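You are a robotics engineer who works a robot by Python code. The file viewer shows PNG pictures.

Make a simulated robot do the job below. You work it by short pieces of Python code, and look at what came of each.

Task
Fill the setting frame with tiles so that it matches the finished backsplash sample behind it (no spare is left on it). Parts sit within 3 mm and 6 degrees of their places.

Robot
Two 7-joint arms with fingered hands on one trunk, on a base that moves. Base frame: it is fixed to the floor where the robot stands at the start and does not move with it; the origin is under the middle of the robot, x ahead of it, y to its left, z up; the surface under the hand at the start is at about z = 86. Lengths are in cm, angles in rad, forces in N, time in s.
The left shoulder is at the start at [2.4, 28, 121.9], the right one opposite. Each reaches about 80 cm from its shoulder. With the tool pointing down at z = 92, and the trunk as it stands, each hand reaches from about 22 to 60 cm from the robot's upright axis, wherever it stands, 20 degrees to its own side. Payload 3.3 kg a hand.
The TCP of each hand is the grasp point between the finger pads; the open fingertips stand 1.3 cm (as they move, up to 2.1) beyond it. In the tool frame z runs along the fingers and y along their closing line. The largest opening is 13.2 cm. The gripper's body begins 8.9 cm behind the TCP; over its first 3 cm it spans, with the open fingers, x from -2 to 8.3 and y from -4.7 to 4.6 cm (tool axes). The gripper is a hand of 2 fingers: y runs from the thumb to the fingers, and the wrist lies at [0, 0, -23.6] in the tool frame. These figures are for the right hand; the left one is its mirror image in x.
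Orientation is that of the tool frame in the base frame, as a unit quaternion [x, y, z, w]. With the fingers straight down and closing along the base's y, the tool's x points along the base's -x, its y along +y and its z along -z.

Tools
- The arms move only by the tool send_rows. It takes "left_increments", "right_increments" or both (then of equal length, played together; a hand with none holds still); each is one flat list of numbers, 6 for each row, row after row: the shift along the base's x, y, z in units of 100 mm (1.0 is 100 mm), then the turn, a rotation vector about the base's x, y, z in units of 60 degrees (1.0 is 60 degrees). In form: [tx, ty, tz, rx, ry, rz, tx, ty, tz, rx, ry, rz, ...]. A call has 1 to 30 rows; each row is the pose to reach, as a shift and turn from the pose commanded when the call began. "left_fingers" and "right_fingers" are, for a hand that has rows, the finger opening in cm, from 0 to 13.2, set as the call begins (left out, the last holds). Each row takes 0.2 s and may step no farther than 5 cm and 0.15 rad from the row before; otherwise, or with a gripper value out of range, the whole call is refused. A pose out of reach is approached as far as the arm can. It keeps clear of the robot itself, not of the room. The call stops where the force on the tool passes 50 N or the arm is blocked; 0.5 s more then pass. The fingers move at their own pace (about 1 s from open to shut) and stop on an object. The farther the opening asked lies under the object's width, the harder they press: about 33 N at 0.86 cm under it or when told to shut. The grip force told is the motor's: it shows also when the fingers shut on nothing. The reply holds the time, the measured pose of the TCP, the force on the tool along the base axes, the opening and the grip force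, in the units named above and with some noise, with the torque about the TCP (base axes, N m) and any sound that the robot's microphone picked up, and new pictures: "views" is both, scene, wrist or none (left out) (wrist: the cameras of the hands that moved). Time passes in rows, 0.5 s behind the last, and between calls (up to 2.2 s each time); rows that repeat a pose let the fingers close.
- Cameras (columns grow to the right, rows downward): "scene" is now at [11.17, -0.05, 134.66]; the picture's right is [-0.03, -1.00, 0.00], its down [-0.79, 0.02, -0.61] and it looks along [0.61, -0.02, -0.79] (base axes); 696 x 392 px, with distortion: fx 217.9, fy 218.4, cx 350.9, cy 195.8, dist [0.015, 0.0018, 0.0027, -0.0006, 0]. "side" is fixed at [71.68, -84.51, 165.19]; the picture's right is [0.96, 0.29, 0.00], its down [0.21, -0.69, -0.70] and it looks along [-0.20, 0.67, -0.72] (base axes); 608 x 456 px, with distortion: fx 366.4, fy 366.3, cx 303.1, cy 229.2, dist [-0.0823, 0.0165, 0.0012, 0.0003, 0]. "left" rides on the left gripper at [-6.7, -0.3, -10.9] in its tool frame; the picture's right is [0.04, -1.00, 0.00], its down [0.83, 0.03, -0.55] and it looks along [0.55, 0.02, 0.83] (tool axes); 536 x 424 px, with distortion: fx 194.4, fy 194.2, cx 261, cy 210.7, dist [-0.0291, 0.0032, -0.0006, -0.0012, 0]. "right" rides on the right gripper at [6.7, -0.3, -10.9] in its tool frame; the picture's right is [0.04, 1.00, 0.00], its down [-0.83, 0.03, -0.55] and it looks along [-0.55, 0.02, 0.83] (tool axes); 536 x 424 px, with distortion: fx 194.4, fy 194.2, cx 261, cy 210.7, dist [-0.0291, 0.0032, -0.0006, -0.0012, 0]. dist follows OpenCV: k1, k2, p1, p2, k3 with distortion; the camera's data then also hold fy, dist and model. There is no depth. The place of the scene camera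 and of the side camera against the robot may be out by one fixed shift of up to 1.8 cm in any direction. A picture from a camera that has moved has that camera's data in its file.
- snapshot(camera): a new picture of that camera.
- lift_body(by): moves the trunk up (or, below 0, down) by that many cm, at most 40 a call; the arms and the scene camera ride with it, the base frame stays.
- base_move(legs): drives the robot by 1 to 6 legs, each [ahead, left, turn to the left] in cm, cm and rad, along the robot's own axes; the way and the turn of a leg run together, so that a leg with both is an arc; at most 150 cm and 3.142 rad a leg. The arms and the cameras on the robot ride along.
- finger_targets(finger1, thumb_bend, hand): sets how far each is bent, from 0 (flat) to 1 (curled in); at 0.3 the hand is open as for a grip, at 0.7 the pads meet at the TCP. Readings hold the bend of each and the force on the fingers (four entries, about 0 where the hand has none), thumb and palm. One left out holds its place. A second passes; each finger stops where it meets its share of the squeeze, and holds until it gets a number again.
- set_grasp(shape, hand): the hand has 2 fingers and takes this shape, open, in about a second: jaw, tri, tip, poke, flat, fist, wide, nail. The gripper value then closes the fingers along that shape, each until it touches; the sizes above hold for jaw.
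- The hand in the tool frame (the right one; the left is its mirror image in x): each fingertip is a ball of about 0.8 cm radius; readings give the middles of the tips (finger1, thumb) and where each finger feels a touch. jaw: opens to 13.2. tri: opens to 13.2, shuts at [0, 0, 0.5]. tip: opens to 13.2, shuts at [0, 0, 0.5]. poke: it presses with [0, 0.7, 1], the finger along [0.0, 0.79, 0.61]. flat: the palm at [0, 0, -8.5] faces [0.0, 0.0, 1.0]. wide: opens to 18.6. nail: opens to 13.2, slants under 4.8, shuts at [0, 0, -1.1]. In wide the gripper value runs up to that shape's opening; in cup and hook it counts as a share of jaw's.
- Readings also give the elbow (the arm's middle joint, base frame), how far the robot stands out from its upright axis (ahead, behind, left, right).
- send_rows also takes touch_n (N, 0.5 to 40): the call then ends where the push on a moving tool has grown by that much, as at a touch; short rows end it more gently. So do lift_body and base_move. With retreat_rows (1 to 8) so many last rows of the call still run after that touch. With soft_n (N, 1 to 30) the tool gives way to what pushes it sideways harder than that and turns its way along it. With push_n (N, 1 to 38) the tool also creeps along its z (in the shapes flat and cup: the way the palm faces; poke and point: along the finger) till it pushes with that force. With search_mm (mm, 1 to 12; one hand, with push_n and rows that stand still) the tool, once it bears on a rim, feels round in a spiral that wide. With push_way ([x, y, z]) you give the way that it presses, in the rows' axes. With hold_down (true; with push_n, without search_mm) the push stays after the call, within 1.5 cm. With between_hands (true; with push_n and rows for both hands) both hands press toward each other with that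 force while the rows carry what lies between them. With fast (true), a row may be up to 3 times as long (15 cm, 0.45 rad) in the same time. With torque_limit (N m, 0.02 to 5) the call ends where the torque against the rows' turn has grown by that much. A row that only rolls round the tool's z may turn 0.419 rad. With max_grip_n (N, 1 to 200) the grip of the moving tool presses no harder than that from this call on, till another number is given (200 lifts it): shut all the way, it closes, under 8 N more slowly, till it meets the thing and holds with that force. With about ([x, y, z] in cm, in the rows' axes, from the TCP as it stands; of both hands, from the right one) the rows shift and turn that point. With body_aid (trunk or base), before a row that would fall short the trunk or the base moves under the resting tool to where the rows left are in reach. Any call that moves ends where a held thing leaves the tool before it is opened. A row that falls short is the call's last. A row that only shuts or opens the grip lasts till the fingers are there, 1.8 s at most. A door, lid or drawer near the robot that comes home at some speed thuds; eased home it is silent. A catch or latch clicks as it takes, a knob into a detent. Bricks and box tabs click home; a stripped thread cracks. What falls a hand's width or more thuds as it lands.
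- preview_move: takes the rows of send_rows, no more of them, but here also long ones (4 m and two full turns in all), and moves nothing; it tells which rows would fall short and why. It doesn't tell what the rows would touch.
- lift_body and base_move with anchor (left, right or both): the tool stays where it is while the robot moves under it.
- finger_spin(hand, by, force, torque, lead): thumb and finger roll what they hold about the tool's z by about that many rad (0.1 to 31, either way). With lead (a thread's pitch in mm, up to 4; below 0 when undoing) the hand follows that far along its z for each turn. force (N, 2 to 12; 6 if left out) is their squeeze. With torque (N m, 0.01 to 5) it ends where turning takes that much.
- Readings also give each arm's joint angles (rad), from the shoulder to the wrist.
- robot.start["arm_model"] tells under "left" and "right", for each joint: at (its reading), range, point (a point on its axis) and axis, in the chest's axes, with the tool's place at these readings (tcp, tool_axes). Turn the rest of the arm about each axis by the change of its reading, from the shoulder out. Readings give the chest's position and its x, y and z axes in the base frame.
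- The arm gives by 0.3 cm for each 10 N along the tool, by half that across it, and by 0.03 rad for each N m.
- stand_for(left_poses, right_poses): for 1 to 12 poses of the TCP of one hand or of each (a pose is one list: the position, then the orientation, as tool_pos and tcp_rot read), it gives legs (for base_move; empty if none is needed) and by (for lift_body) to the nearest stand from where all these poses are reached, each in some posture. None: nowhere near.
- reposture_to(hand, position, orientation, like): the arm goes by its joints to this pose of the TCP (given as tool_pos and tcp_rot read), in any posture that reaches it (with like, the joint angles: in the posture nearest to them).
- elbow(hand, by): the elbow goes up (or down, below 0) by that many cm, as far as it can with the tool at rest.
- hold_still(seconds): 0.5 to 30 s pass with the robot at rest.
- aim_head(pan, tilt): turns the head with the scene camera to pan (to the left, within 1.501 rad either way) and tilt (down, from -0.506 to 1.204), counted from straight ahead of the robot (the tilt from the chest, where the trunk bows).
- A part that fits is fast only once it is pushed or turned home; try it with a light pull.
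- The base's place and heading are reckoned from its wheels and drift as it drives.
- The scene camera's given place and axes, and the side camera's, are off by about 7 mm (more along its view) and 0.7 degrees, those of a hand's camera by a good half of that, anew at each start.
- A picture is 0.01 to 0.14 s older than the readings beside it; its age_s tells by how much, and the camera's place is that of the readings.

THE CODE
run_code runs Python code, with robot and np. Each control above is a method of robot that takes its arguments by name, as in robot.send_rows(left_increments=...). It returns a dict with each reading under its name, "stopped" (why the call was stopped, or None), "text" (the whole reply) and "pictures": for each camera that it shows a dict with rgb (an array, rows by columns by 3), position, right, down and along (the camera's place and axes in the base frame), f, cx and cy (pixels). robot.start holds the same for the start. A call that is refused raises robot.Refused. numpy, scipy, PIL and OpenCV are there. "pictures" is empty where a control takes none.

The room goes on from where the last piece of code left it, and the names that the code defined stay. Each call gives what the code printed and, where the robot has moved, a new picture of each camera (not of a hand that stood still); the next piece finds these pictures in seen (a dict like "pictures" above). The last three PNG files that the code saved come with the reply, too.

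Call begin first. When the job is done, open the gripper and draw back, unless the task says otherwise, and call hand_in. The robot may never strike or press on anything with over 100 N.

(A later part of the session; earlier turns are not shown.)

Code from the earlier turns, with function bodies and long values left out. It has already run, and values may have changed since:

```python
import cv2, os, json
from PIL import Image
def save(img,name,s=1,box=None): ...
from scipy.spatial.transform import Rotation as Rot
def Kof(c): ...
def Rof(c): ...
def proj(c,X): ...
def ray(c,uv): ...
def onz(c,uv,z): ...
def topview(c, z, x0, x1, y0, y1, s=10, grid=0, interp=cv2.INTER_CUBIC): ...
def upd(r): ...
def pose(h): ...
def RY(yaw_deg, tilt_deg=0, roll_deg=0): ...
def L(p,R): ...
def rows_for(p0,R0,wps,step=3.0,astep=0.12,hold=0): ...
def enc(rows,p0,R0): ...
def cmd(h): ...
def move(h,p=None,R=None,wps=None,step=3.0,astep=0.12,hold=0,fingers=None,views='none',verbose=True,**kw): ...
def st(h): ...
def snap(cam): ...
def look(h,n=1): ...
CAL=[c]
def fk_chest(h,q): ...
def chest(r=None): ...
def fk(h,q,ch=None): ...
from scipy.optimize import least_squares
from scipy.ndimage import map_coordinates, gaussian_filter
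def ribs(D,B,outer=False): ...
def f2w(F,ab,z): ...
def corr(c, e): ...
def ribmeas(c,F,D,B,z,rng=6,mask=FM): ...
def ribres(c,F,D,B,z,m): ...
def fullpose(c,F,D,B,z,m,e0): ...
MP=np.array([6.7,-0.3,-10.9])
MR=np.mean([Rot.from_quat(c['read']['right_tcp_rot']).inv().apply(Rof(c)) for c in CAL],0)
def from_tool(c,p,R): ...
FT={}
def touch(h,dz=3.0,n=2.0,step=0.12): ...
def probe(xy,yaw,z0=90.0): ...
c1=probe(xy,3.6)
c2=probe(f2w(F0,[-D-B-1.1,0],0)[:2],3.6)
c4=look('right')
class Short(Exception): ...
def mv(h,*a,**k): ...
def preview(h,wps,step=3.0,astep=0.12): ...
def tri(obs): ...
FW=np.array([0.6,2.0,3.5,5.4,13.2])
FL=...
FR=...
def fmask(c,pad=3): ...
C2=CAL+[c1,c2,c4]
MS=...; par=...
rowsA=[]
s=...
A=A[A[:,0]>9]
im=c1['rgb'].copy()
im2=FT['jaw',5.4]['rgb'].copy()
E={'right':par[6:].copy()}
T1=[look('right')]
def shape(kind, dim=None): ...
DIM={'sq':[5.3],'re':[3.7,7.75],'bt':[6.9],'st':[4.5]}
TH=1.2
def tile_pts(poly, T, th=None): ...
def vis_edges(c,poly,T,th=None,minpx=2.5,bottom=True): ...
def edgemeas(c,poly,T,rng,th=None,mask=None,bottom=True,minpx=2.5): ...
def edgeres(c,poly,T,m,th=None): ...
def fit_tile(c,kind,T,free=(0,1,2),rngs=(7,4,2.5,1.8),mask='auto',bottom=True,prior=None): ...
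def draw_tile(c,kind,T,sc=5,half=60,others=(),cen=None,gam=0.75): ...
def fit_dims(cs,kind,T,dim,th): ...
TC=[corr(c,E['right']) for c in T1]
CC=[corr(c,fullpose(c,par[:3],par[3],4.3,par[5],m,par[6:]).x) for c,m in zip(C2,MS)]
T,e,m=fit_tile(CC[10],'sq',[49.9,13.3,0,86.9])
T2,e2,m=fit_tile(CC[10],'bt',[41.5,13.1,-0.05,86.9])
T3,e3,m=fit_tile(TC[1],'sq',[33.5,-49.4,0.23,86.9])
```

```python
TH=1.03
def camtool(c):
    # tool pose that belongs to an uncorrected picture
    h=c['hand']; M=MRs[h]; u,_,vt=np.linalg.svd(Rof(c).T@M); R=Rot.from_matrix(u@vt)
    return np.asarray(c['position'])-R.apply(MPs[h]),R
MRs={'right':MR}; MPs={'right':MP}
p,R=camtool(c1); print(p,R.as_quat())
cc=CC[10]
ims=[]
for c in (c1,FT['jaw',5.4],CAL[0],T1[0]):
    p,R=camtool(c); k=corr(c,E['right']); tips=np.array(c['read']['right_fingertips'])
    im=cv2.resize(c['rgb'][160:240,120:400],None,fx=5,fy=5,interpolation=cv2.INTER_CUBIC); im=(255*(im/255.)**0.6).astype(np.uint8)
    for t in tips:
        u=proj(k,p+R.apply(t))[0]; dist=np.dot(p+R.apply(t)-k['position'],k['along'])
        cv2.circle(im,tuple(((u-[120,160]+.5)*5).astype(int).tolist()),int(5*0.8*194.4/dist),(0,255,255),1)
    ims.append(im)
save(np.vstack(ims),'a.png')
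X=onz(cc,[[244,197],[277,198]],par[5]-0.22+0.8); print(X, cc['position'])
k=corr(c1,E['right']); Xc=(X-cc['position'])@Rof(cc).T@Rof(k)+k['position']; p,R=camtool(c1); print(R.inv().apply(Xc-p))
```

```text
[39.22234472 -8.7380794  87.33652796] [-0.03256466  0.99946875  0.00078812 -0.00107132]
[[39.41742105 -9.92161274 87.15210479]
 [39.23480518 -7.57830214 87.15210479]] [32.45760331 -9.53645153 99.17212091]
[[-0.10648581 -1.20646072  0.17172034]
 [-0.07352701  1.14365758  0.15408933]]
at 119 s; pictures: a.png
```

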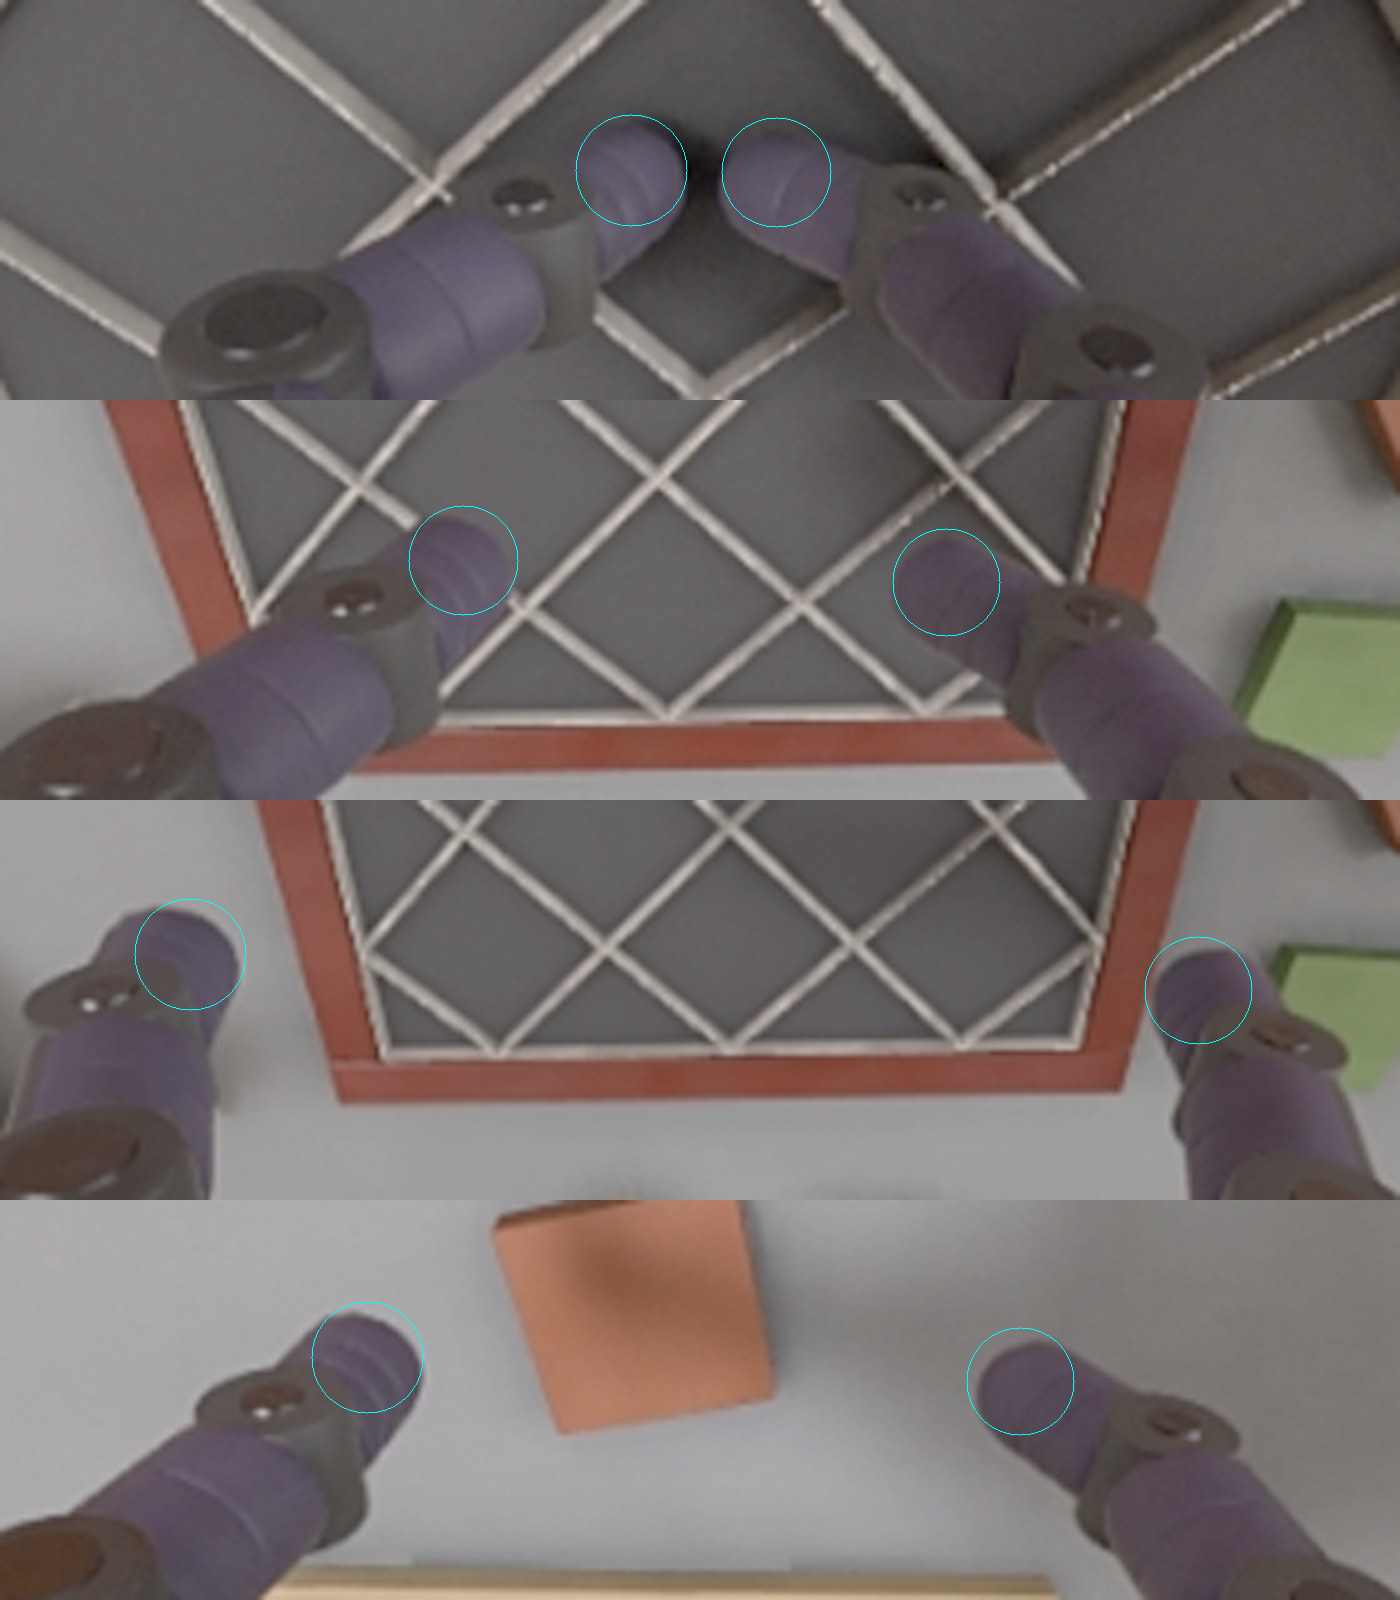

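```python
E['right']=par[6:].copy(); E['right'][:3]+=MR@np.array([0,0,0.34])
D=8.32; ZR=86.24; ZF=86.02; ZT=85.55
def see(h):
    c=look(h); p,R=camtool(c); k=corr(c,E[h]); k['tp']=p; k['tR']=R; return k
def yaw_of(R): return np.degrees(np.arctan2(*(R.apply([-1,0,0])[[1,0]])))
def wrap(a,per=360): return (a+per/2)%per-per/2
def goto_vis(h,c,p,R,**k):
    # move so that the tool pose that belongs to picture c becomes (p,R)
    p0,R0=cmd(h)
    return mv(h,p0+(np.asarray(p)-c['tp']),(R*c['tR'].inv())*R0,**k)
def grasp_pose(kind,T,g):
    # g: (point in tile frame, direction of tool x(back) in tile frame [deg]) -> xy, yaw
    c,s=np.cos(T[2]),np.sin(T[2]); pt=g[0]
    return np.array([T[0]+c*pt[0]-s*pt[1],T[1]+s*pt[0]+c*pt[1]]), np.degrees(T[2])+g[1]
h='right'
T=np.array([33.55,-49.42,0.25,ZT+TH]); g=((0,0),0)
xy,yw=grasp_pose('sq',T,g)
mv(h,[xy[0],xy[1],90],RY(yw),hold=2,fingers=6.8)
c=see(h); T,e,m=fit_tile(c,'sq',T); print(T,e,len(m),c['tp'])
T4,e,m=fit_tile(c,'sq',T,free=(0,1,2,3)); print(T4,e)
xy,yw=grasp_pose('sq',T,g)
goto_vis(h,c,[xy[0],xy[1],87.8],RY(yw),hold=2,step=1.0)
r=touch(h,1.6,1.5,0.08); print(r['stopped']); st(h)
c=see(h); T,e,m=fit_tile(c,'sq',T); print(T,e,len(m),c['tp'],yaw_of(c['tR']))
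T4,e,m=fit_tile(c,'sq',T,free=(0,1,2,3)); print(T4,e)
save(draw_tile(c,'sq',T,5,90),'a.png')
```

```text
[ 33.70028517 -49.69927638   0.22786789  86.58      ] 0.22270228550565546 24 [ 33.32484097 -49.38039442  89.99282189]
[ 33.70018521 -49.69897905   0.22728562  86.57944987] 0.21618483219346546
stopped in row 6 (right hand): the force on the tool changed by as much as was asked; the commanded pose now lies on the row's line, as far along as the tool got
right t 124.5 p [ 33.83 -49.81  87.51] ypr [13.  -0.  -0.1] F [0.4, -0.2, 0.4] w 6.76 gf 0.0 q [2.0, 1.18, -2.307, 1.686, -1.203, 0.108, 0.243]
[ 33.91316238 -49.803896     0.2222947   86.58      ] 0.13668581174222616 23 [ 33.68220473 -49.85173276  87.52390046] 12.962993638574302
[ 33.33015647 -49.80591476   0.22339178  87.31356914] 0.11574427881608816
at 124 s; pictures: scene, right, side, a.png
```

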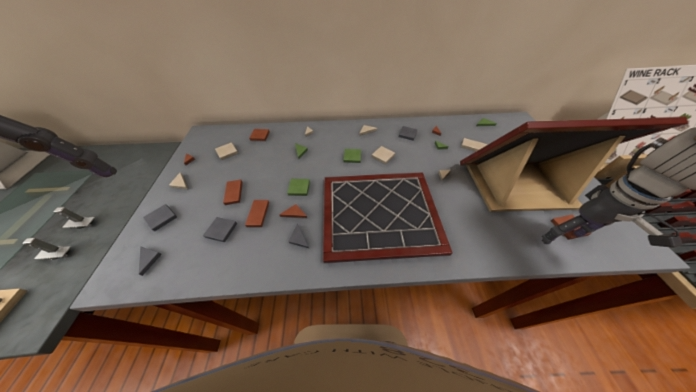

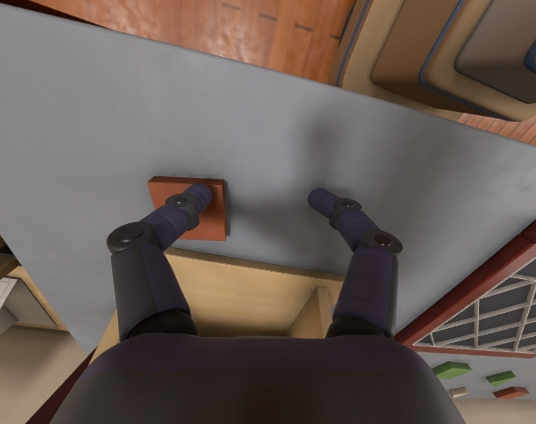

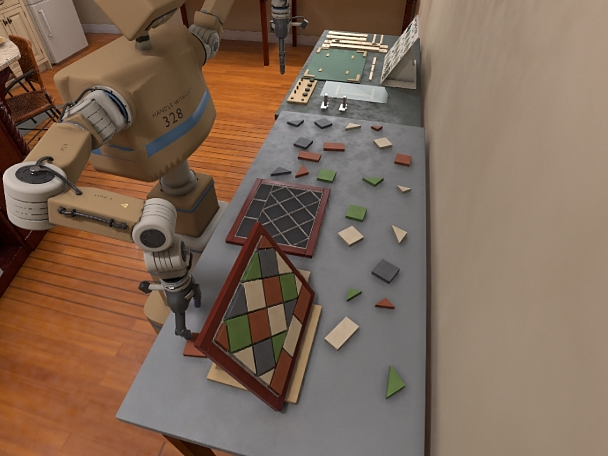

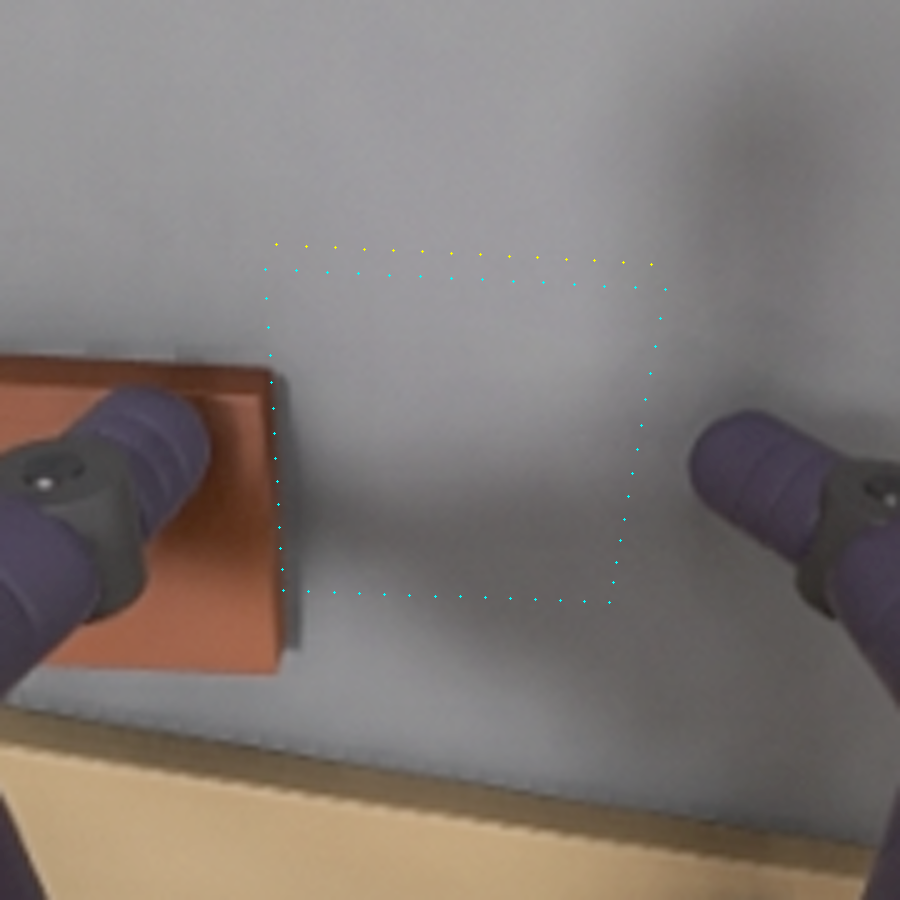

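```python
ctouch=c
p,R=cmd(h); mv(h,p+[0,0,5],R,hold=2)
c=see(h); st(h)
print(sorted(os.listdir('pics'))[-14:])
save(np.hstack([topview(k,ZT+TH,24,44,-62,-40,25,2) for k in (corr(T1[2],E[h]),ctouch,c)]),'a.png')
```

```text
right t 125.6 p [ 33.81 -49.84  92.69] ypr [13.  -0.  -0.1] F [-0.5, -0.9, -0.4] w 6.76 gf 0.1 q [2.135, 1.197, -2.255, 1.707, -1.375, 0.162, 0.234]
['131_right.json', '131_right.png', '134_right.json', '134_right.png', '135_left.json', '135_left.png', '135_right.json', '135_right.png', '135_scene.json', '135_scene.png', '135_side.json', '135_side.png', '137_right.json', '137_right.png']
at 126 s; pictures: scene, right, side, a.png
```

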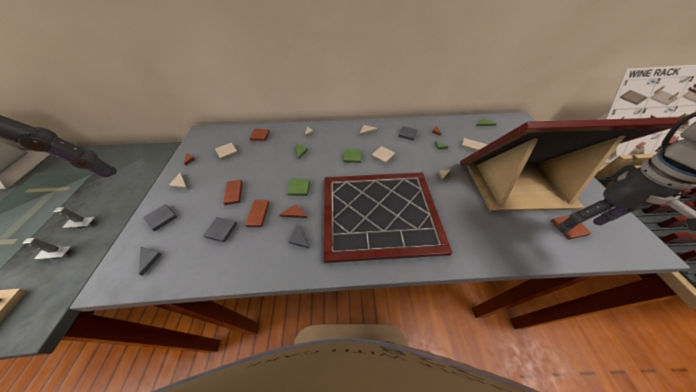

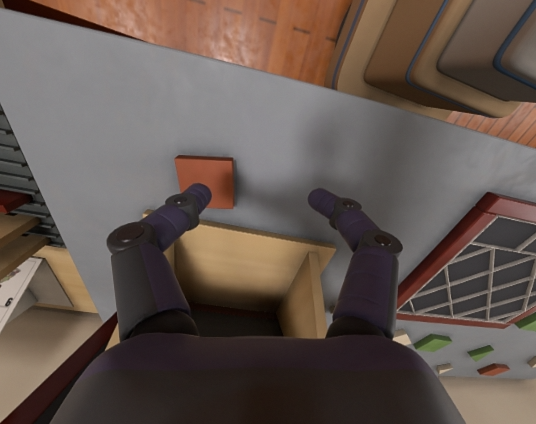

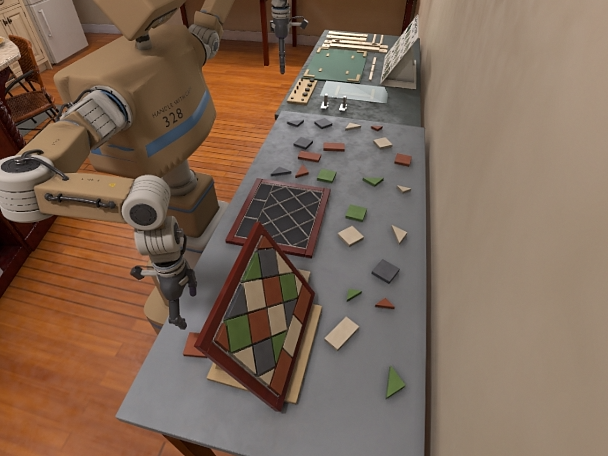

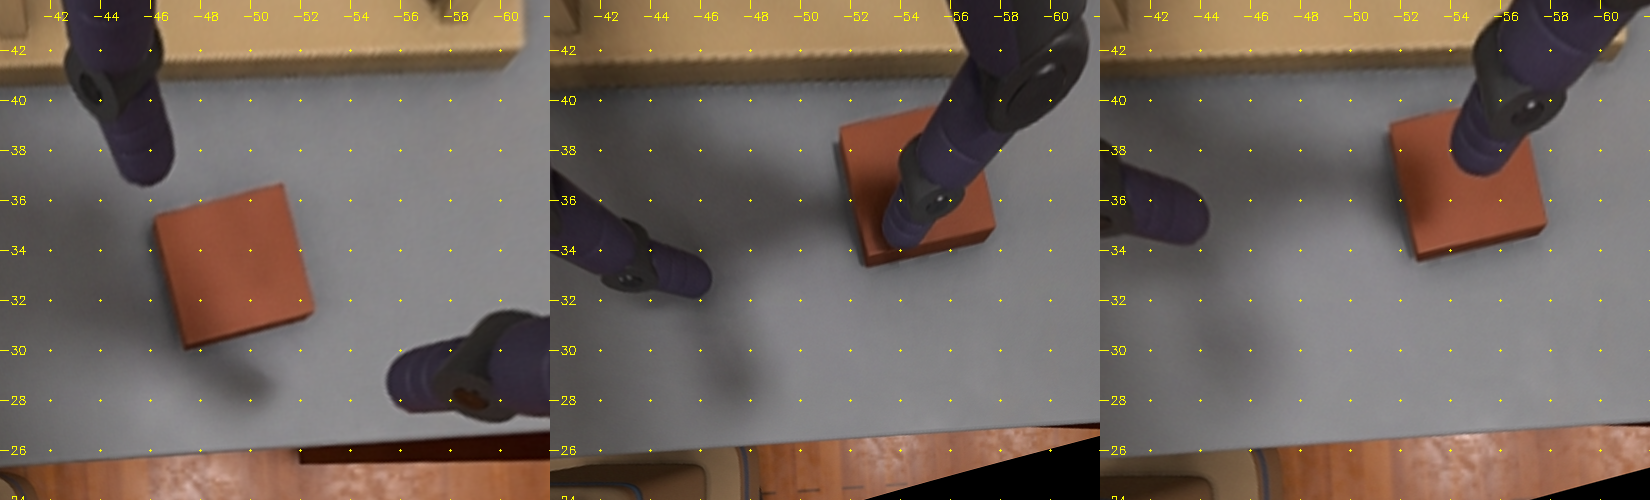

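```python
im=np.array(Image.open('pics/131_right.png').convert('RGB'))
T,e,m=fit_tile(c,'sq',[37,-54.7,0.22,ZT+TH]); print(T,e,len(m))
print(fit_tile(c,'sq',T,free=(0,1,2,3))[:2]); print(fit_tile(ctouch,'sq',T,free=(0,1,2,3))[:2])
save(np.hstack([im,cv2.resize(draw_tile(c,'sq',T),(424,424))]),'a.png',1.5)
```

```text
[ 37.04444723 -54.73839037   0.21703458  86.58      ] 0.1858887714172103 51
(array([ 37.04532625, -54.73891131,   0.21698233,  86.5779657 ]), 0.18190038024386054)
(array([ 36.99274046, -54.75192478,   0.21127927,  86.48275078]), 0.1229945592138503)
at 126 s; pictures: a.png
```

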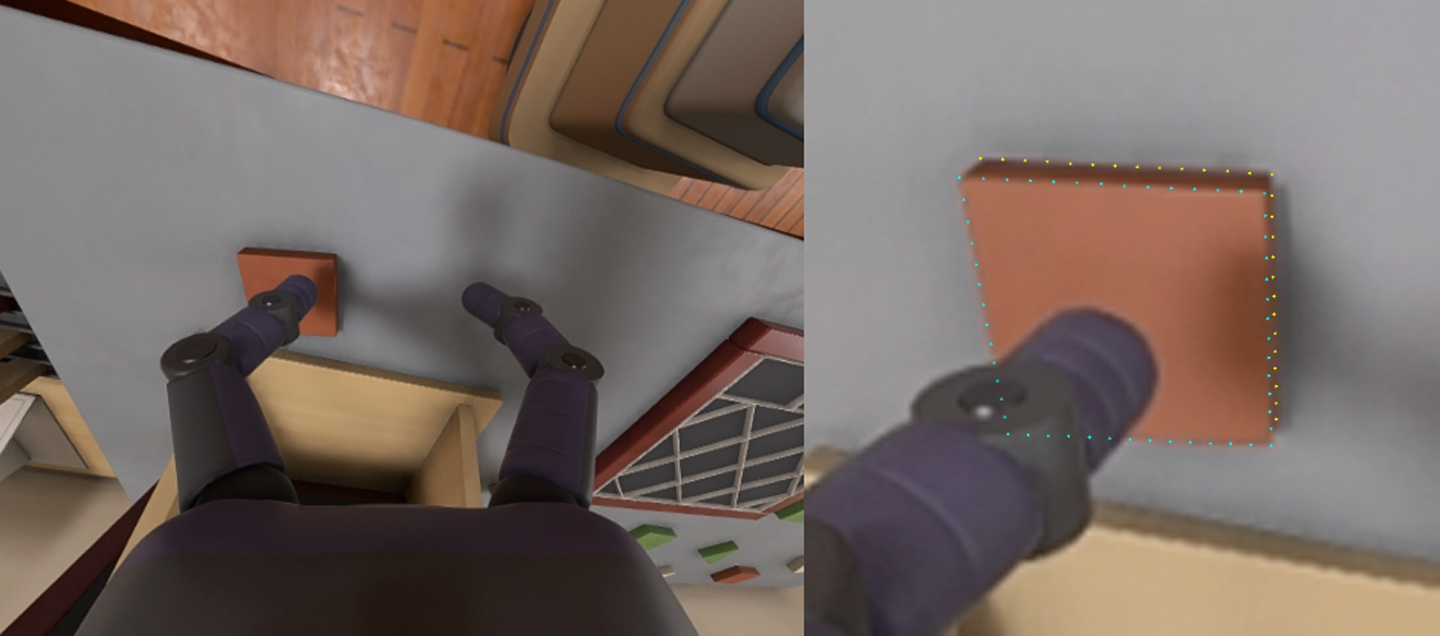

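```python
def support(c,kind,T,mask='auto',bottom=True):
    poly=shape(kind)
    if isinstance(mask,str): mask=fmask(c)
    V=np.vstack(tile_pts(poly,T)); m=edgemeas(c,poly,T,1.8,mask=mask,bottom=bottom); res=edgeres(c,poly,T,m); out=[]
    for (i,j,k) in vis_edges(c,poly,T,bottom=bottom):
        u=proj(c,V[[i,j]]); ns=int(np.clip(np.linalg.norm(u[1]-u[0])/3,3,24))
        uu=proj(c,V[i]+np.linspace(0.12,0.88,ns)[:,None]*(V[j]-V[i]))
        ok=[(4<u[0]<532 and 4<u[1]<420 and not(mask is not None and mask[int(u[1]),int(u[0])])) for u in uu]
        sel=(m[:,0]==i)&(m[:,1]==j)
        out.append((int(((np.abs(res)<0.8)&sel).sum()),int(sum(ok))))
    a=np.array(out); return a[:,0].sum()/max(1,a[:,1].sum()),out
def locate(c,kind,T,**k):
    T,e,m=fit_tile(c,kind,T,**k); q,out=support(c,kind,T)
    print('  fit',kind,T.round(3),'yaw',round(np.degrees(T[2]),1),'e',round(e,2),'q',round(q,2),out)
    return T,q
xy,yw=grasp_pose('sq',T,g)
mv(h,[xy[0]-0.3,xy[1],90],RY(yw),hold=2,step=1.5)
c=see(h); T,q=locate(c,'sq',T); assert q>0.8
xy,yw=grasp_pose('sq',T,g)
goto_vis(h,c,[xy[0],xy[1],87.8],RY(yw),hold=2,step=1.0)
r=touch(h,1.8,1.5,0.08); print(r['stopped']); st(h)
c=see(h); T,q=locate(c,'sq',T); print(c['tp'],yaw_of(c['tR']))
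T4,q=locate(c,'sq',T,free=(0,1,2,3))
save(draw_tile(c,'sq',T4,5,90),'a.png')
```

```text
fit sq [ 37.174 -54.891   0.22   86.58 ] yaw 12.6 e 0.15 q 1.0 [(19, 19), (22, 22), (21, 21), (19, 19), (19, 19)]
stopped in row 23 (right hand): the force on the tool changed by as much as was asked; the commanded pose now lies on the row's line, as far along as the tool got
right t 133.3 p [ 37.2  -54.67  86.4 ] ypr [12.5 -0.1  0.1] F [0.8, 0.2, 1.3] w 6.85 gf 0.0 q [1.852, 1.1, -2.224, 1.311, -1.185, 0.218, -0.002]
  fit sq [ 36.938 -55.075   0.221  86.58 ] yaw 12.7 e 0.36 q 0.62 [(1, 22), (24, 24), (24, 24), (23, 23), (0, 23)]
[ 37.0483003  -54.97484832  86.29944519] 12.467355462147347
  fit sq [ 37.021 -55.075   0.219  86.352] yaw 12.5 e 0.14 q 1.0 [(22, 22), (24, 24), (24, 24), (22, 22), (23, 23)]
at 133 s; pictures: scene, right, side, a.png
```

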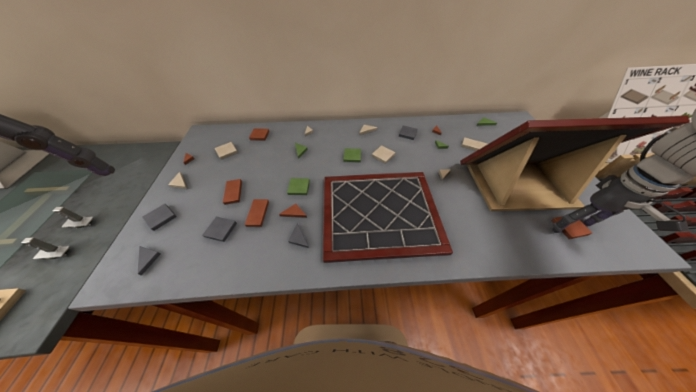

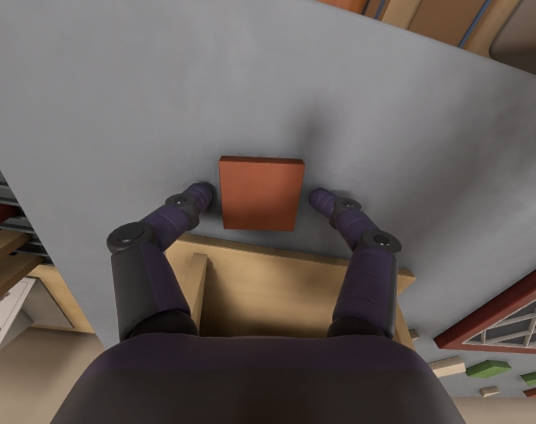

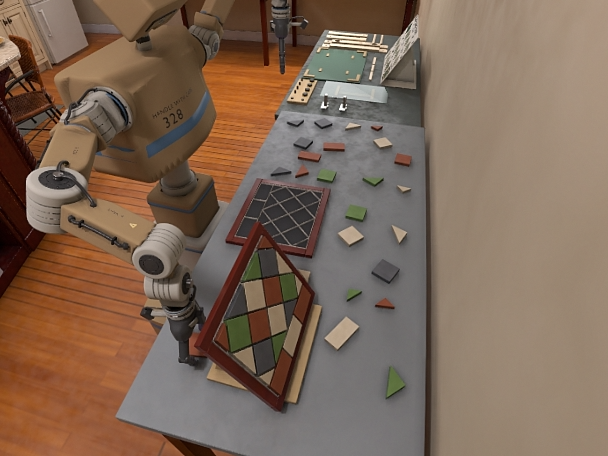

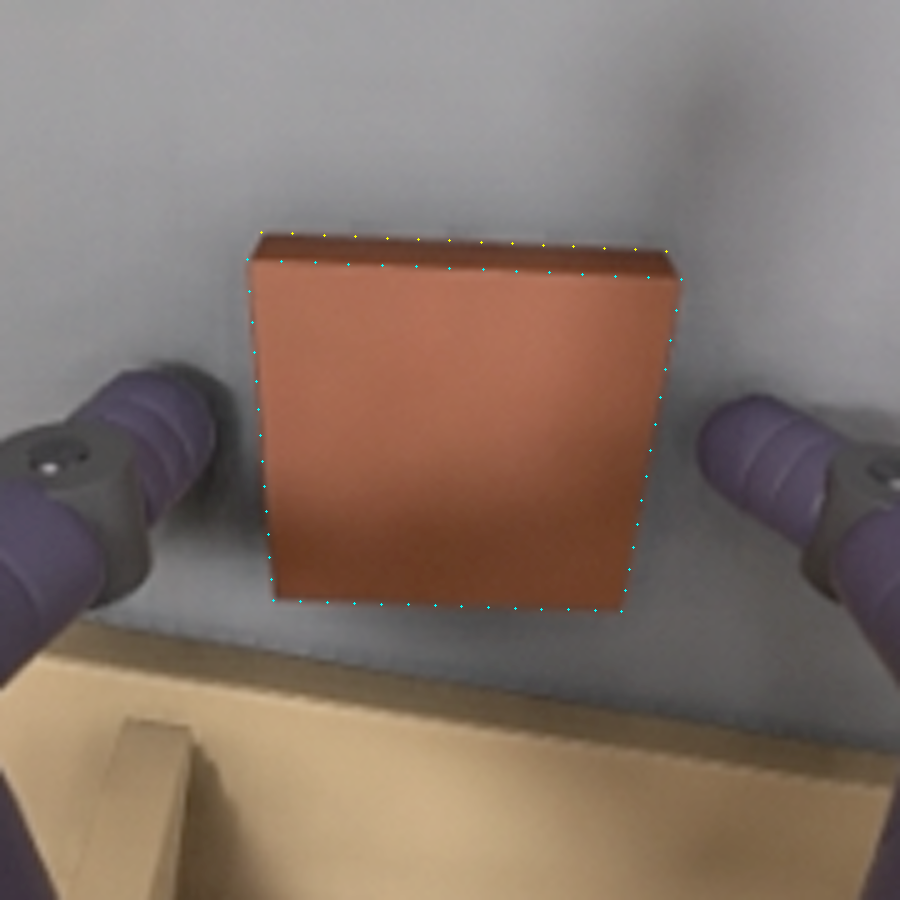

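```python
cpre=c
p,R=cmd(h); mv(h,p+[0,0,0.2],R,hold=1); st(h)
r=mv(h,hold=4,fingers=0,max_grip_n=8); st(h); print(r['right_fingertips'],r['right_finger forces'])
c=see(h); T4,q=locate(c,'sq',T4,free=(0,1,2,3)); print(c['tp'])
p,R=cmd(h); r=mv(h,p+[0,0,3],R,hold=2,step=0.8); st(h); print(r['right_fingertips'],r['right_finger forces'])
c2_=see(h); T5=np.r_[T4,0,0]; T5[:2]+=(c2_['tp']-c['tp'])[:2]; T5[3]+=(c2_['tp']-c['tp'])[2]
T5,q=locate(c2_,'sq',T5,free=(0,1,2,3,4,5)); print(c2_['tp'])
save(np.hstack([draw_tile(c,'sq',T4,5,75),draw_tile(c2_,'sq',T5,5,75)]),'a.png')
```

```text
right t 133.9 p [ 37.18 -54.77  86.38] ypr [12.5 -0.1  0. ] F [0.5, -0.1, -1.0] w 6.88 gf 0.1 q [1.854, 1.1, -2.222, 1.316, -1.187, 0.216, 0.002]
right t 135.9 p [ 37.19 -54.75  86.38] ypr [12.5 -0.1  0. ] F [0.4, -0.2, 0.2] w 5.04 gf 8.4 q [1.854, 1.101, -2.222, 1.318, -1.187, 0.215, 0.003]
[[0.04, 3.43, 0.48], [-0.01, -3.34, 0.47]] [7.1, 0.0, 0.0, 0.0, 7.1, 0.0]
  fit sq [ 36.994 -54.815   0.218  86.326] yaw 12.5 e 0.15 q 1.0 [(11, 11), (24, 24), (24, 24), (11, 11), (23, 23)]
[ 37.04516252 -54.77473907  86.32357036]
right t 137.4 p [ 37.26 -54.74  89.49] ypr [12.5 -0.1  0. ] F [-0.2, 0.1, -1.5] w 5.04 gf 8.2 q [1.939, 1.115, -2.204, 1.337, -1.286, 0.218, -0.012]
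[[0.04, 3.43, 0.48], [-0.01, -3.34, 0.47]] [7.1, 0.0, 0.1, 0.0, 7.1, 0.0]
  fit sq [ 36.994 -54.776   0.222  89.496   0.004   0.008] yaw 12.7 e 0.13 q 1.0 [(11, 11), (24, 24), (24, 24), (11, 11), (23, 23)]
[ 37.05745072 -54.73123028  89.47112992]
at 137 s; pictures: scene, right, side, a.png
```

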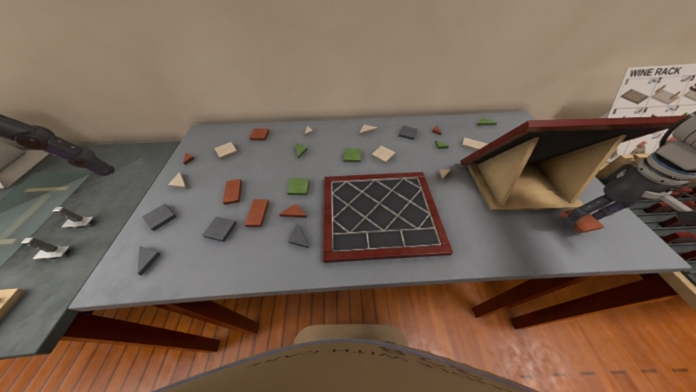

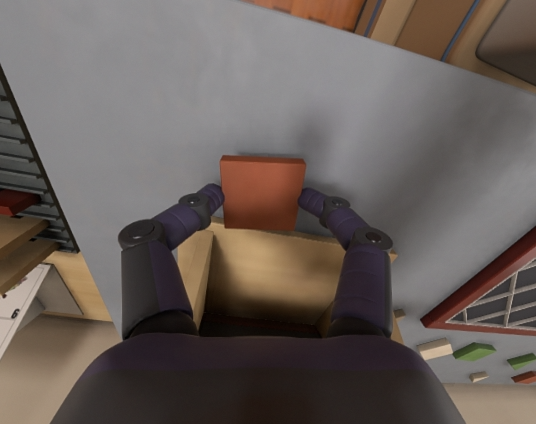

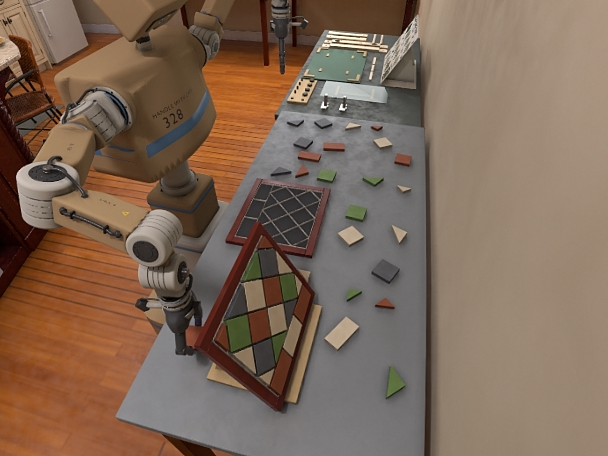

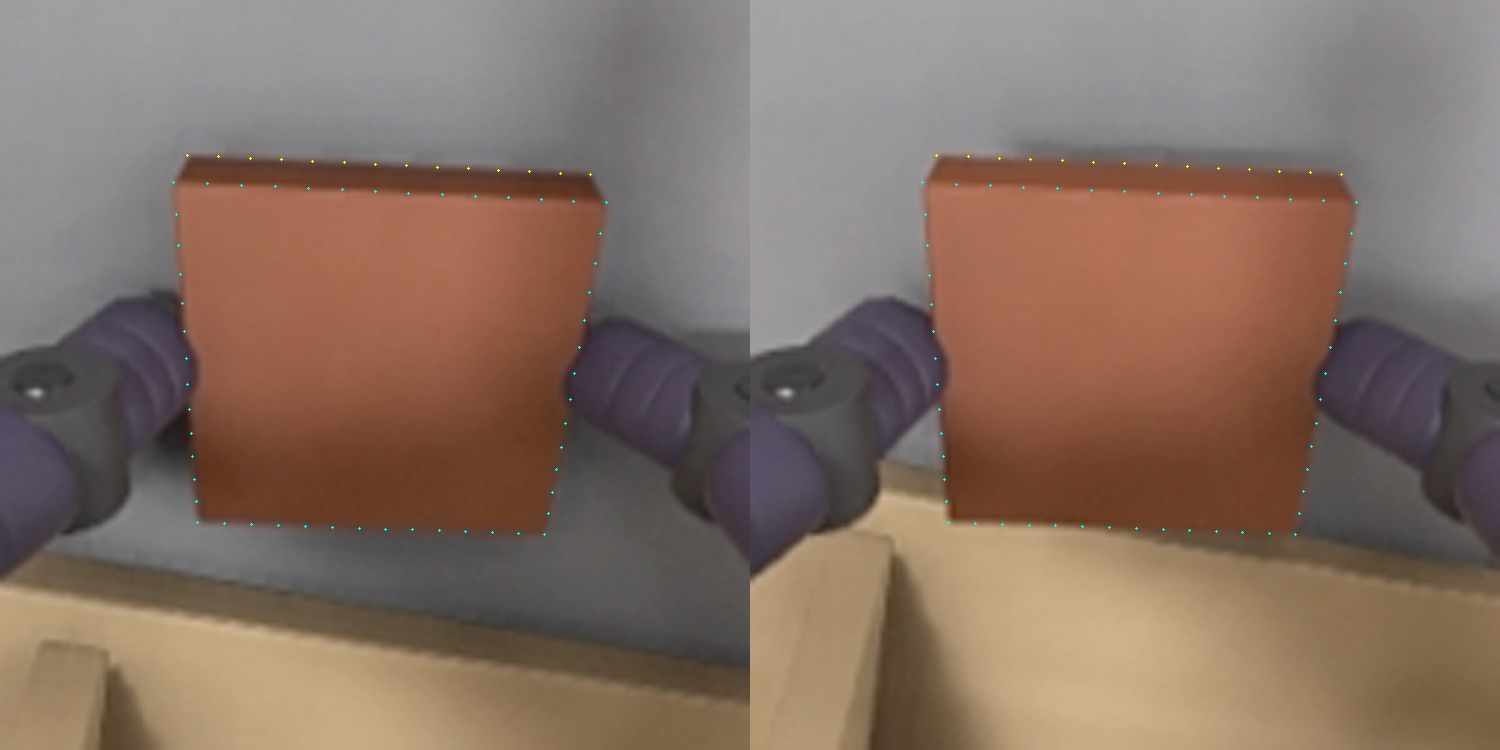

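```python
HELD={'kind':'sq','T':T5,'c':c2_}
ZT=85.2
def redmeas(c,segs,rng,mask=None,spacing=7):
    # segs: list of (A,B,inward) 3D; finds the 50% point of redness from red side to other side
    f=c.get('red')
    if f is None:
        im=gaussian_filter(c['rgb'].astype(float),(0.5,0.5,0)); f=c['red']=(im[...,0]-im[...,1])/(im[...,0]+im[...,1]+25)
    out=[]
    for k,(A,B_,inw) in enumerate(segs):
        ts=np.linspace(0.04,0.96,40); X=A+ts[:,None]*(B_-A); U=proj(c,X); U2=proj(c,X+0.002*(B_-A)); U3=proj(c,X+0.05*inw); last=np.array([-99,-99])
        Y=(X-c['position'])@Rof(c).T
        for t,u,u2,u3,y in zip(ts,U,U2,U3,Y):
            if y[2]<1 or np.hypot(y[0],y[1])/y[2]>1.7: continue
            if not(8<u[0]<528 and 8<u[1]<416) or (mask is not None and mask[int(u[1]),int(u[0])]) or np.linalg.norm(u-last)<spacing: continue
            d=(u2-u)/np.linalg.norm(u2-u); n=np.array([-d[1],d[0]]); n*=-np.sign(n@(u3-u))
            s=np.arange(-rng-2,rng+2.01,0.25)
            pr=np.mean([map_coordinates(f,[u[1]+s*n[1]+o*d[1],u[0]+s*n[0]+o*d[0]],order=1,mode='nearest') for o in(-1.5,0,1.5)],0)
            gr=pr[:-8]-pr[8:]; sg=s[4:-4]; a=np.argmax(gr[2:-2])+2
            if gr[a]<0.07: continue
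            lo,hi=max(0,a-5),min(len(gr),a+6); w=np.clip(gr[lo:hi]-0.6*gr[a],0,None)
            out.append((k,t,*(u+n*(w*sg[lo:hi]).sum()/w.sum()),*n)); last=u
    return np.array(out).reshape(-1,6)
def rimsegs(c,F,G):
    # F: x,y,yaw,zrib ; G: B,wout,win,dztop,dzbot,dzin
    B,wo,wi,zt,zb,zi=G; segs=[]
    for w,inner in((wo,0),(wi,1)):
        cs=np.array([(D+w,1.5*D+w),(-D-B-w,1.5*D+w),(-D-B-w,-1.5*D-w),(D+w,-1.5*D-w)])
        for k in range(4):
            A,B_=f2w(F,cs[[k,(k+1)%4]],F[3]); t=(B_-A)/np.linalg.norm(B_-A); inw=np.array([-t[1],t[0],0])
            if inner: z=zi; inw=-inw
            else: z=zb if (c['position']-A)@inw/(c['position'][2]-F[3])<0 else zt
            segs.append((A+[0,0,z],B_+[0,0,z],inw))
    return segs
def redres(c,segs,m):
    if len(m)==0: return np.zeros(0)
    A=np.array([s[0] for s in segs])[m[:,0].astype(int)]; B_=np.array([s[1] for s in segs])[m[:,0].astype(int)]
    return ((proj(c,A+(B_-A)*m[:,1:2])-m[:,2:4])*m[:,4:6]).sum(1)
D=par[3]; Fc=np.r_[par[:3],par[5]]
G=np.array([4.3,2.1,0.12,0.25,-1.0,0.25])
for rng in (6,3,2):
    RM=[redmeas(c,rimsegs(c,Fc,G),rng,fmask(c,6)) for c in CC]
    fun=lambda G:np.concatenate([redres(c,rimsegs(c,Fc,G),m) for c,m in zip(CC,RM)])
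    s=least_squares(fun,G,loss='cauchy',f_scale=0.5); G=s.x; print(G.round(3),np.median(np.abs(s.fun)),len(s.fun))
for k in range(8):
    rr=np.concatenate([redres(c,rimsegs(c,Fc,G),m)[m[:,0]==k] for c,m in zip(CC,RM)]); print(k,len(rr),np.median(rr).round(2),np.median(np.abs(rr)).round(2))
```

```text
[ 4.354  2.173  0.145  0.048 -0.898  0.186] 0.3281288899936171 1677
[ 4.355  2.172  0.143  0.05  -0.889  0.191] 0.33000940718612226 1680
[ 4.355  2.172  0.143  0.05  -0.889  0.19 ] 0.32858421892815015 1679
0 177 0.66 0.66
1 249 0.17 0.29
2 183 -0.43 0.51
3 230 -0.19 0.23
4 161 -0.45 0.47
5 266 0.01 0.25
6 169 -0.03 0.34
7 244 0.27 0.34
at 137 s; pictures: none, as the robot has not moved
```

```python
D=8.33; B=4.355; ZM=0.22; GAP=0.27; hD=D/2; s2=np.sqrt(2)
def setdims(GAP):
    DIM['sq']=[D/s2-2*GAP]; DIM['re']=[B-2*GAP,D-2*GAP]
    DIM['bt']=[D-2*GAP/(s2-1)]; DIM['st']=[D/s2-2*GAP/(s2-1)]
setdims(GAP); print(DIM)
CELL={}
for n,ab,col in [('A1',(hD,D),'green'),('A2',(hD,0),'cream'),('A3',(hD,-D),'grey'),('R1',(0,hD),'red'),('R2',(0,-hD),'red'),('A4',(-hD,D),'grey'),('A5',(-hD,0),'cream'),('A6',(-hD,-D),'green')]:
    CELL[n]=('sq',np.r_[ab,np.pi/4],col)
def tricell(kind,mid,ang):
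    H=DIM[kind][0]/2; d=np.array([np.cos(ang),np.sin(ang)]); return np.r_[np.array(mid)+d*(GAP+H/3),ang]
for n,mid,ang,col in [('TL',(D,hD),180,'grey'),('TR',(D,-hD),180,'green'),('SL',(0,1.5*D),-90,'cream'),('SR',(0,-1.5*D),90,'cream'),('BL',(-D,hD),0,'green'),('BR',(-D,-hD),0,'grey')]:
    CELL[n]=('bt',tricell('bt',mid,np.radians(ang)),col)
for n,mid,ang,col in [('cTL',(.75*D,1.25*D),45,'red'),('cTR',(.75*D,-1.25*D),-45,'red'),('cBL',(-.75*D,1.25*D),135,'cream'),('cBR',(-.75*D,-1.25*D),-135,'cream')]:
    CELL[n]=('st',tricell('st',mid,np.radians(ang)),col)
for n,b,col in [('E1',D,'red'),('E2',0,'cream'),('E3',-D,'red')]: CELL[n]=('re',np.array([-D-B/2,b,0]),col)
PLACED={}
FW0=np.array([43.79,-8.21,0.0662,ZF])   # frame pose in the base frame (floor height last)
def to_frame(c,F):
    R=Rot.from_euler('z',-F[2]); d=dict(c); o=np.array([F[0],F[1],F[3]])
    d['position']=R.apply(c['position']-o)
    for k in('right','down','along'): d[k]=R.apply(c[k])
    d['tp']=R.apply(c['tp']-o); d['tR']=R*c['tR']; return d
def recam(c,e):
    d=corr(c,e); Rm=Rof(d).T@Rof(c)
    d['tp']=d['position']+Rm@(c['tp']-c['position']); d['tR']=Rot.from_matrix(Rm)*c['tR']; return d
def tilemask(c,tiles,pad=3,m=None):
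    m=np.zeros((424,536),np.uint8) if m is None else m
    for kind,T in tiles:
        u=proj(c,np.vstack(tile_pts(shape(kind),T)))
        if (np.abs(u)>3000).any(): continue
        hull=cv2.convexHull(u.round().astype(np.int32)); cv2.fillConvexPoly(m,hull,1); cv2.polylines(m,[hull],True,1,2*pad+1)
    return m
def tile_in_tool(c,T):
    R=Rot.from_euler('z',T[2]); 
    if len(T)>4: R=Rot.from_rotvec([T[4],T[5],0])*R
    return c['tR'].inv().apply(np.array([T[0],T[1],T[3]])-c['tp']), c['tR'].inv()*R
def tile_from_tool(c,rel):
    p=c['tp']+c['tR'].apply(rel[0]); R=c['tR']*rel[1]
    z=R.apply([0,0,1]); ax=np.cross([0,0,1],z); rv=ax/ (np.linalg.norm(ax)+1e-12)*np.arcsin(min(1,np.linalg.norm(ax)))
    Rz=Rot.from_rotvec(rv).inv()*R
    return np.array([p[0],p[1],Rz.as_rotvec()[2],p[2],rv[0],rv[1]])
OFF=np.zeros(2)
def locate_frame(c,F,held=None,rngs=(10,5,3,3),verbose=True,extra=()):
    k0=to_frame(c,F); e=np.zeros(6); Fr=np.array([0,0,0,ZM]); Fo=np.array([OFF[0],OFF[1],0,ZM])
    base=fmask(c,5)
    if held is not None: base=tilemask(k0,[(held[0],tile_from_tool(k0,held[1]))],6,base)
    for it,rng in enumerate(rngs):
        k=recam(k0,e); mask=tilemask(k,[(CELL[n][0],T) for n,T in PLACED.items()]+list(extra),5,base.copy())
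        m1=ribmeas(k,Fr[:3],D,B,ZM,rng+2,mask) if rng<=6 else np.zeros((0,7))
        sg=rimsegs(k,Fo,G); m2=redmeas(k,sg if rng<=6 else sg[:4],rng,mask)
        for q in('sm','red'):
            if q in k: k0[q]=k[q]
        def fun(e):
            kk=corr(k0,e); rv=Rot.from_matrix(Rof(kk).T@Rof(k0)).as_rotvec()
            return np.r_[ribres(kk,Fr[:3],D,B,ZM,m1) if len(m1) else [],0.8*redres(kk,sg,m2),rv[:2]*150,rv[2]*10,(kk['position']-k0['position'])*[0.3,0.3,2]]
        s=least_squares(fun,e,loss='soft_l1',f_scale=max(0.4,rng/6)); e=s.x
    k=recam(k0,e); n=len(m1)+len(m2); err=np.median(np.abs(s.fun[:n]))
    # frame pose in the base frame as this picture tells it
    yaw=np.radians(wrap(yaw_of(c['tR'])-yaw_of(k['tR']))); o=c['tp']-Rot.from_euler('z',yaw).apply(k['tp'])
    k['F']=np.array([o[0],o[1],yaw,o[2]]); k['err']=err; k['n']=(len(m1),len(m2))
    if verbose: print('  frame',k['F'].round(3),'err',round(err,2),'n',k['n'],'tilt',np.degrees(Rot.from_matrix(Rof(k).T@Rof(k0)).as_rotvec()[:2]).round(2))
    return k
def draw_frame(k,tiles=(),sc=3,box=(60,0,476,330),gam=0.75):
    x0,y0,x1,y1=box; im=cv2.resize(k['rgb'][y0:y1,x0:x1],None,fx=sc,fy=sc,interpolation=cv2.INTER_CUBIC); im=(255*(im/255.)**gam).astype(np.uint8)
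    def dots(A,B_,col,n):
        for u in proj(k,A+np.linspace(0,1,n)[:,None]*(B_-A)):
            q=(u-[x0,y0]+0.5)*sc
            if abs(q).max()<1e4: cv2.circle(im,(int(q[0]),int(q[1])),1,col,-1)
    for a,b in ribs(D,B): dots(np.r_[a,ZM],np.r_[b,ZM],(255,0,255),6)
    for A,B_,_ in rimsegs(k,np.array([OFF[0],OFF[1],0,ZM]),G): dots(A,B_,(0,255,0),30)
    for kd,T in tiles:
        poly=shape(kd); V=np.vstack(tile_pts(poly,T))
        for (i,j,q) in vis_edges(k,poly,T,minpx=0): dots(V[i],V[j],(0,255,255) if q<2 else (255,255,0),12)
    return im
T5,q=locate(c2_,'sq',T5,free=(0,1,2,3,4,5))
held=('sq',tile_in_tool(c2_,T5)); print(held[1][0])
def hover_pose(F,name,held,yaw,dz):
    # tool pose (base frame) that holds the tile dz above its seat; yaw: tile yaw in the frame (rad)
    ab=CELL[name][1][:2]; pt=f2w(F,ab,F[3]+TH+dz); Rt=Rot.from_euler('z',F[2]+yaw)
    y=yaw_of(Rt*held[1][1].inv()); R=RY(y)
    return pt-R.apply(held[1][0]),R
p,R=hover_pose(FW0,'R2',held,np.pi/4,3.0); print(p,yaw_of(R))
mv(h,wps=[([33,-53,94],RY(12)),([33,-25,95],RY(30)),(p+[0,0,3],R),(p,R)],hold=2,step=2.0); st(h)
c=see(h); k=locate_frame(c,FW0,held)
Tt,q=locate(k,'sq',tile_from_tool(k,held[1]),free=(0,1,2,3,4,5)); print(CELL['R2'])
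save(draw_frame(k,[('sq',Tt)]),'a.png')
```

```text
{'sq': [np.float64(5.35019948728394)], 're': [3.8150000000000004, 7.79], 'bt': [np.float64(7.026324676318529)], 'st': [np.float64(4.586524163602469)]}
  fit sq [ 37.052 -54.757   0.221  89.393   0.001   0.009] yaw 12.7 e 0.12 q 0.99 [(11, 11), (24, 24), (24, 24), (11, 11), (22, 23)]
[ 0.01167483 -0.02426164  0.07842747]
[ 44.05500637 -12.34109066  90.12842747] 48.68565814477857
right t 144.9 p [ 44.02 -12.44  90.43] ypr [48.7 -0.1  0.2] F [0.7, 0.1, -1.0] w 5.04 gf 8.1 q [1.854, 0.073, -2.098, 1.363, -1.119, 0.353, 0.456]
  frame [43.86  -8.257  0.067 85.968] err 0.27 n (99, 136) tilt [-0.14 -0.11]
  fit sq [-0.257 -4.28   0.779  4.233 -0.035  0.007] yaw 44.6 e 0.15 q 1.0 [(11, 11), (24, 24), (24, 24), (10, 10), (23, 23)]
('sq', array([ 0.        , -4.165     ,  0.78539816]), 'red')
at 145 s; pictures: scene, right, side, a.png
```

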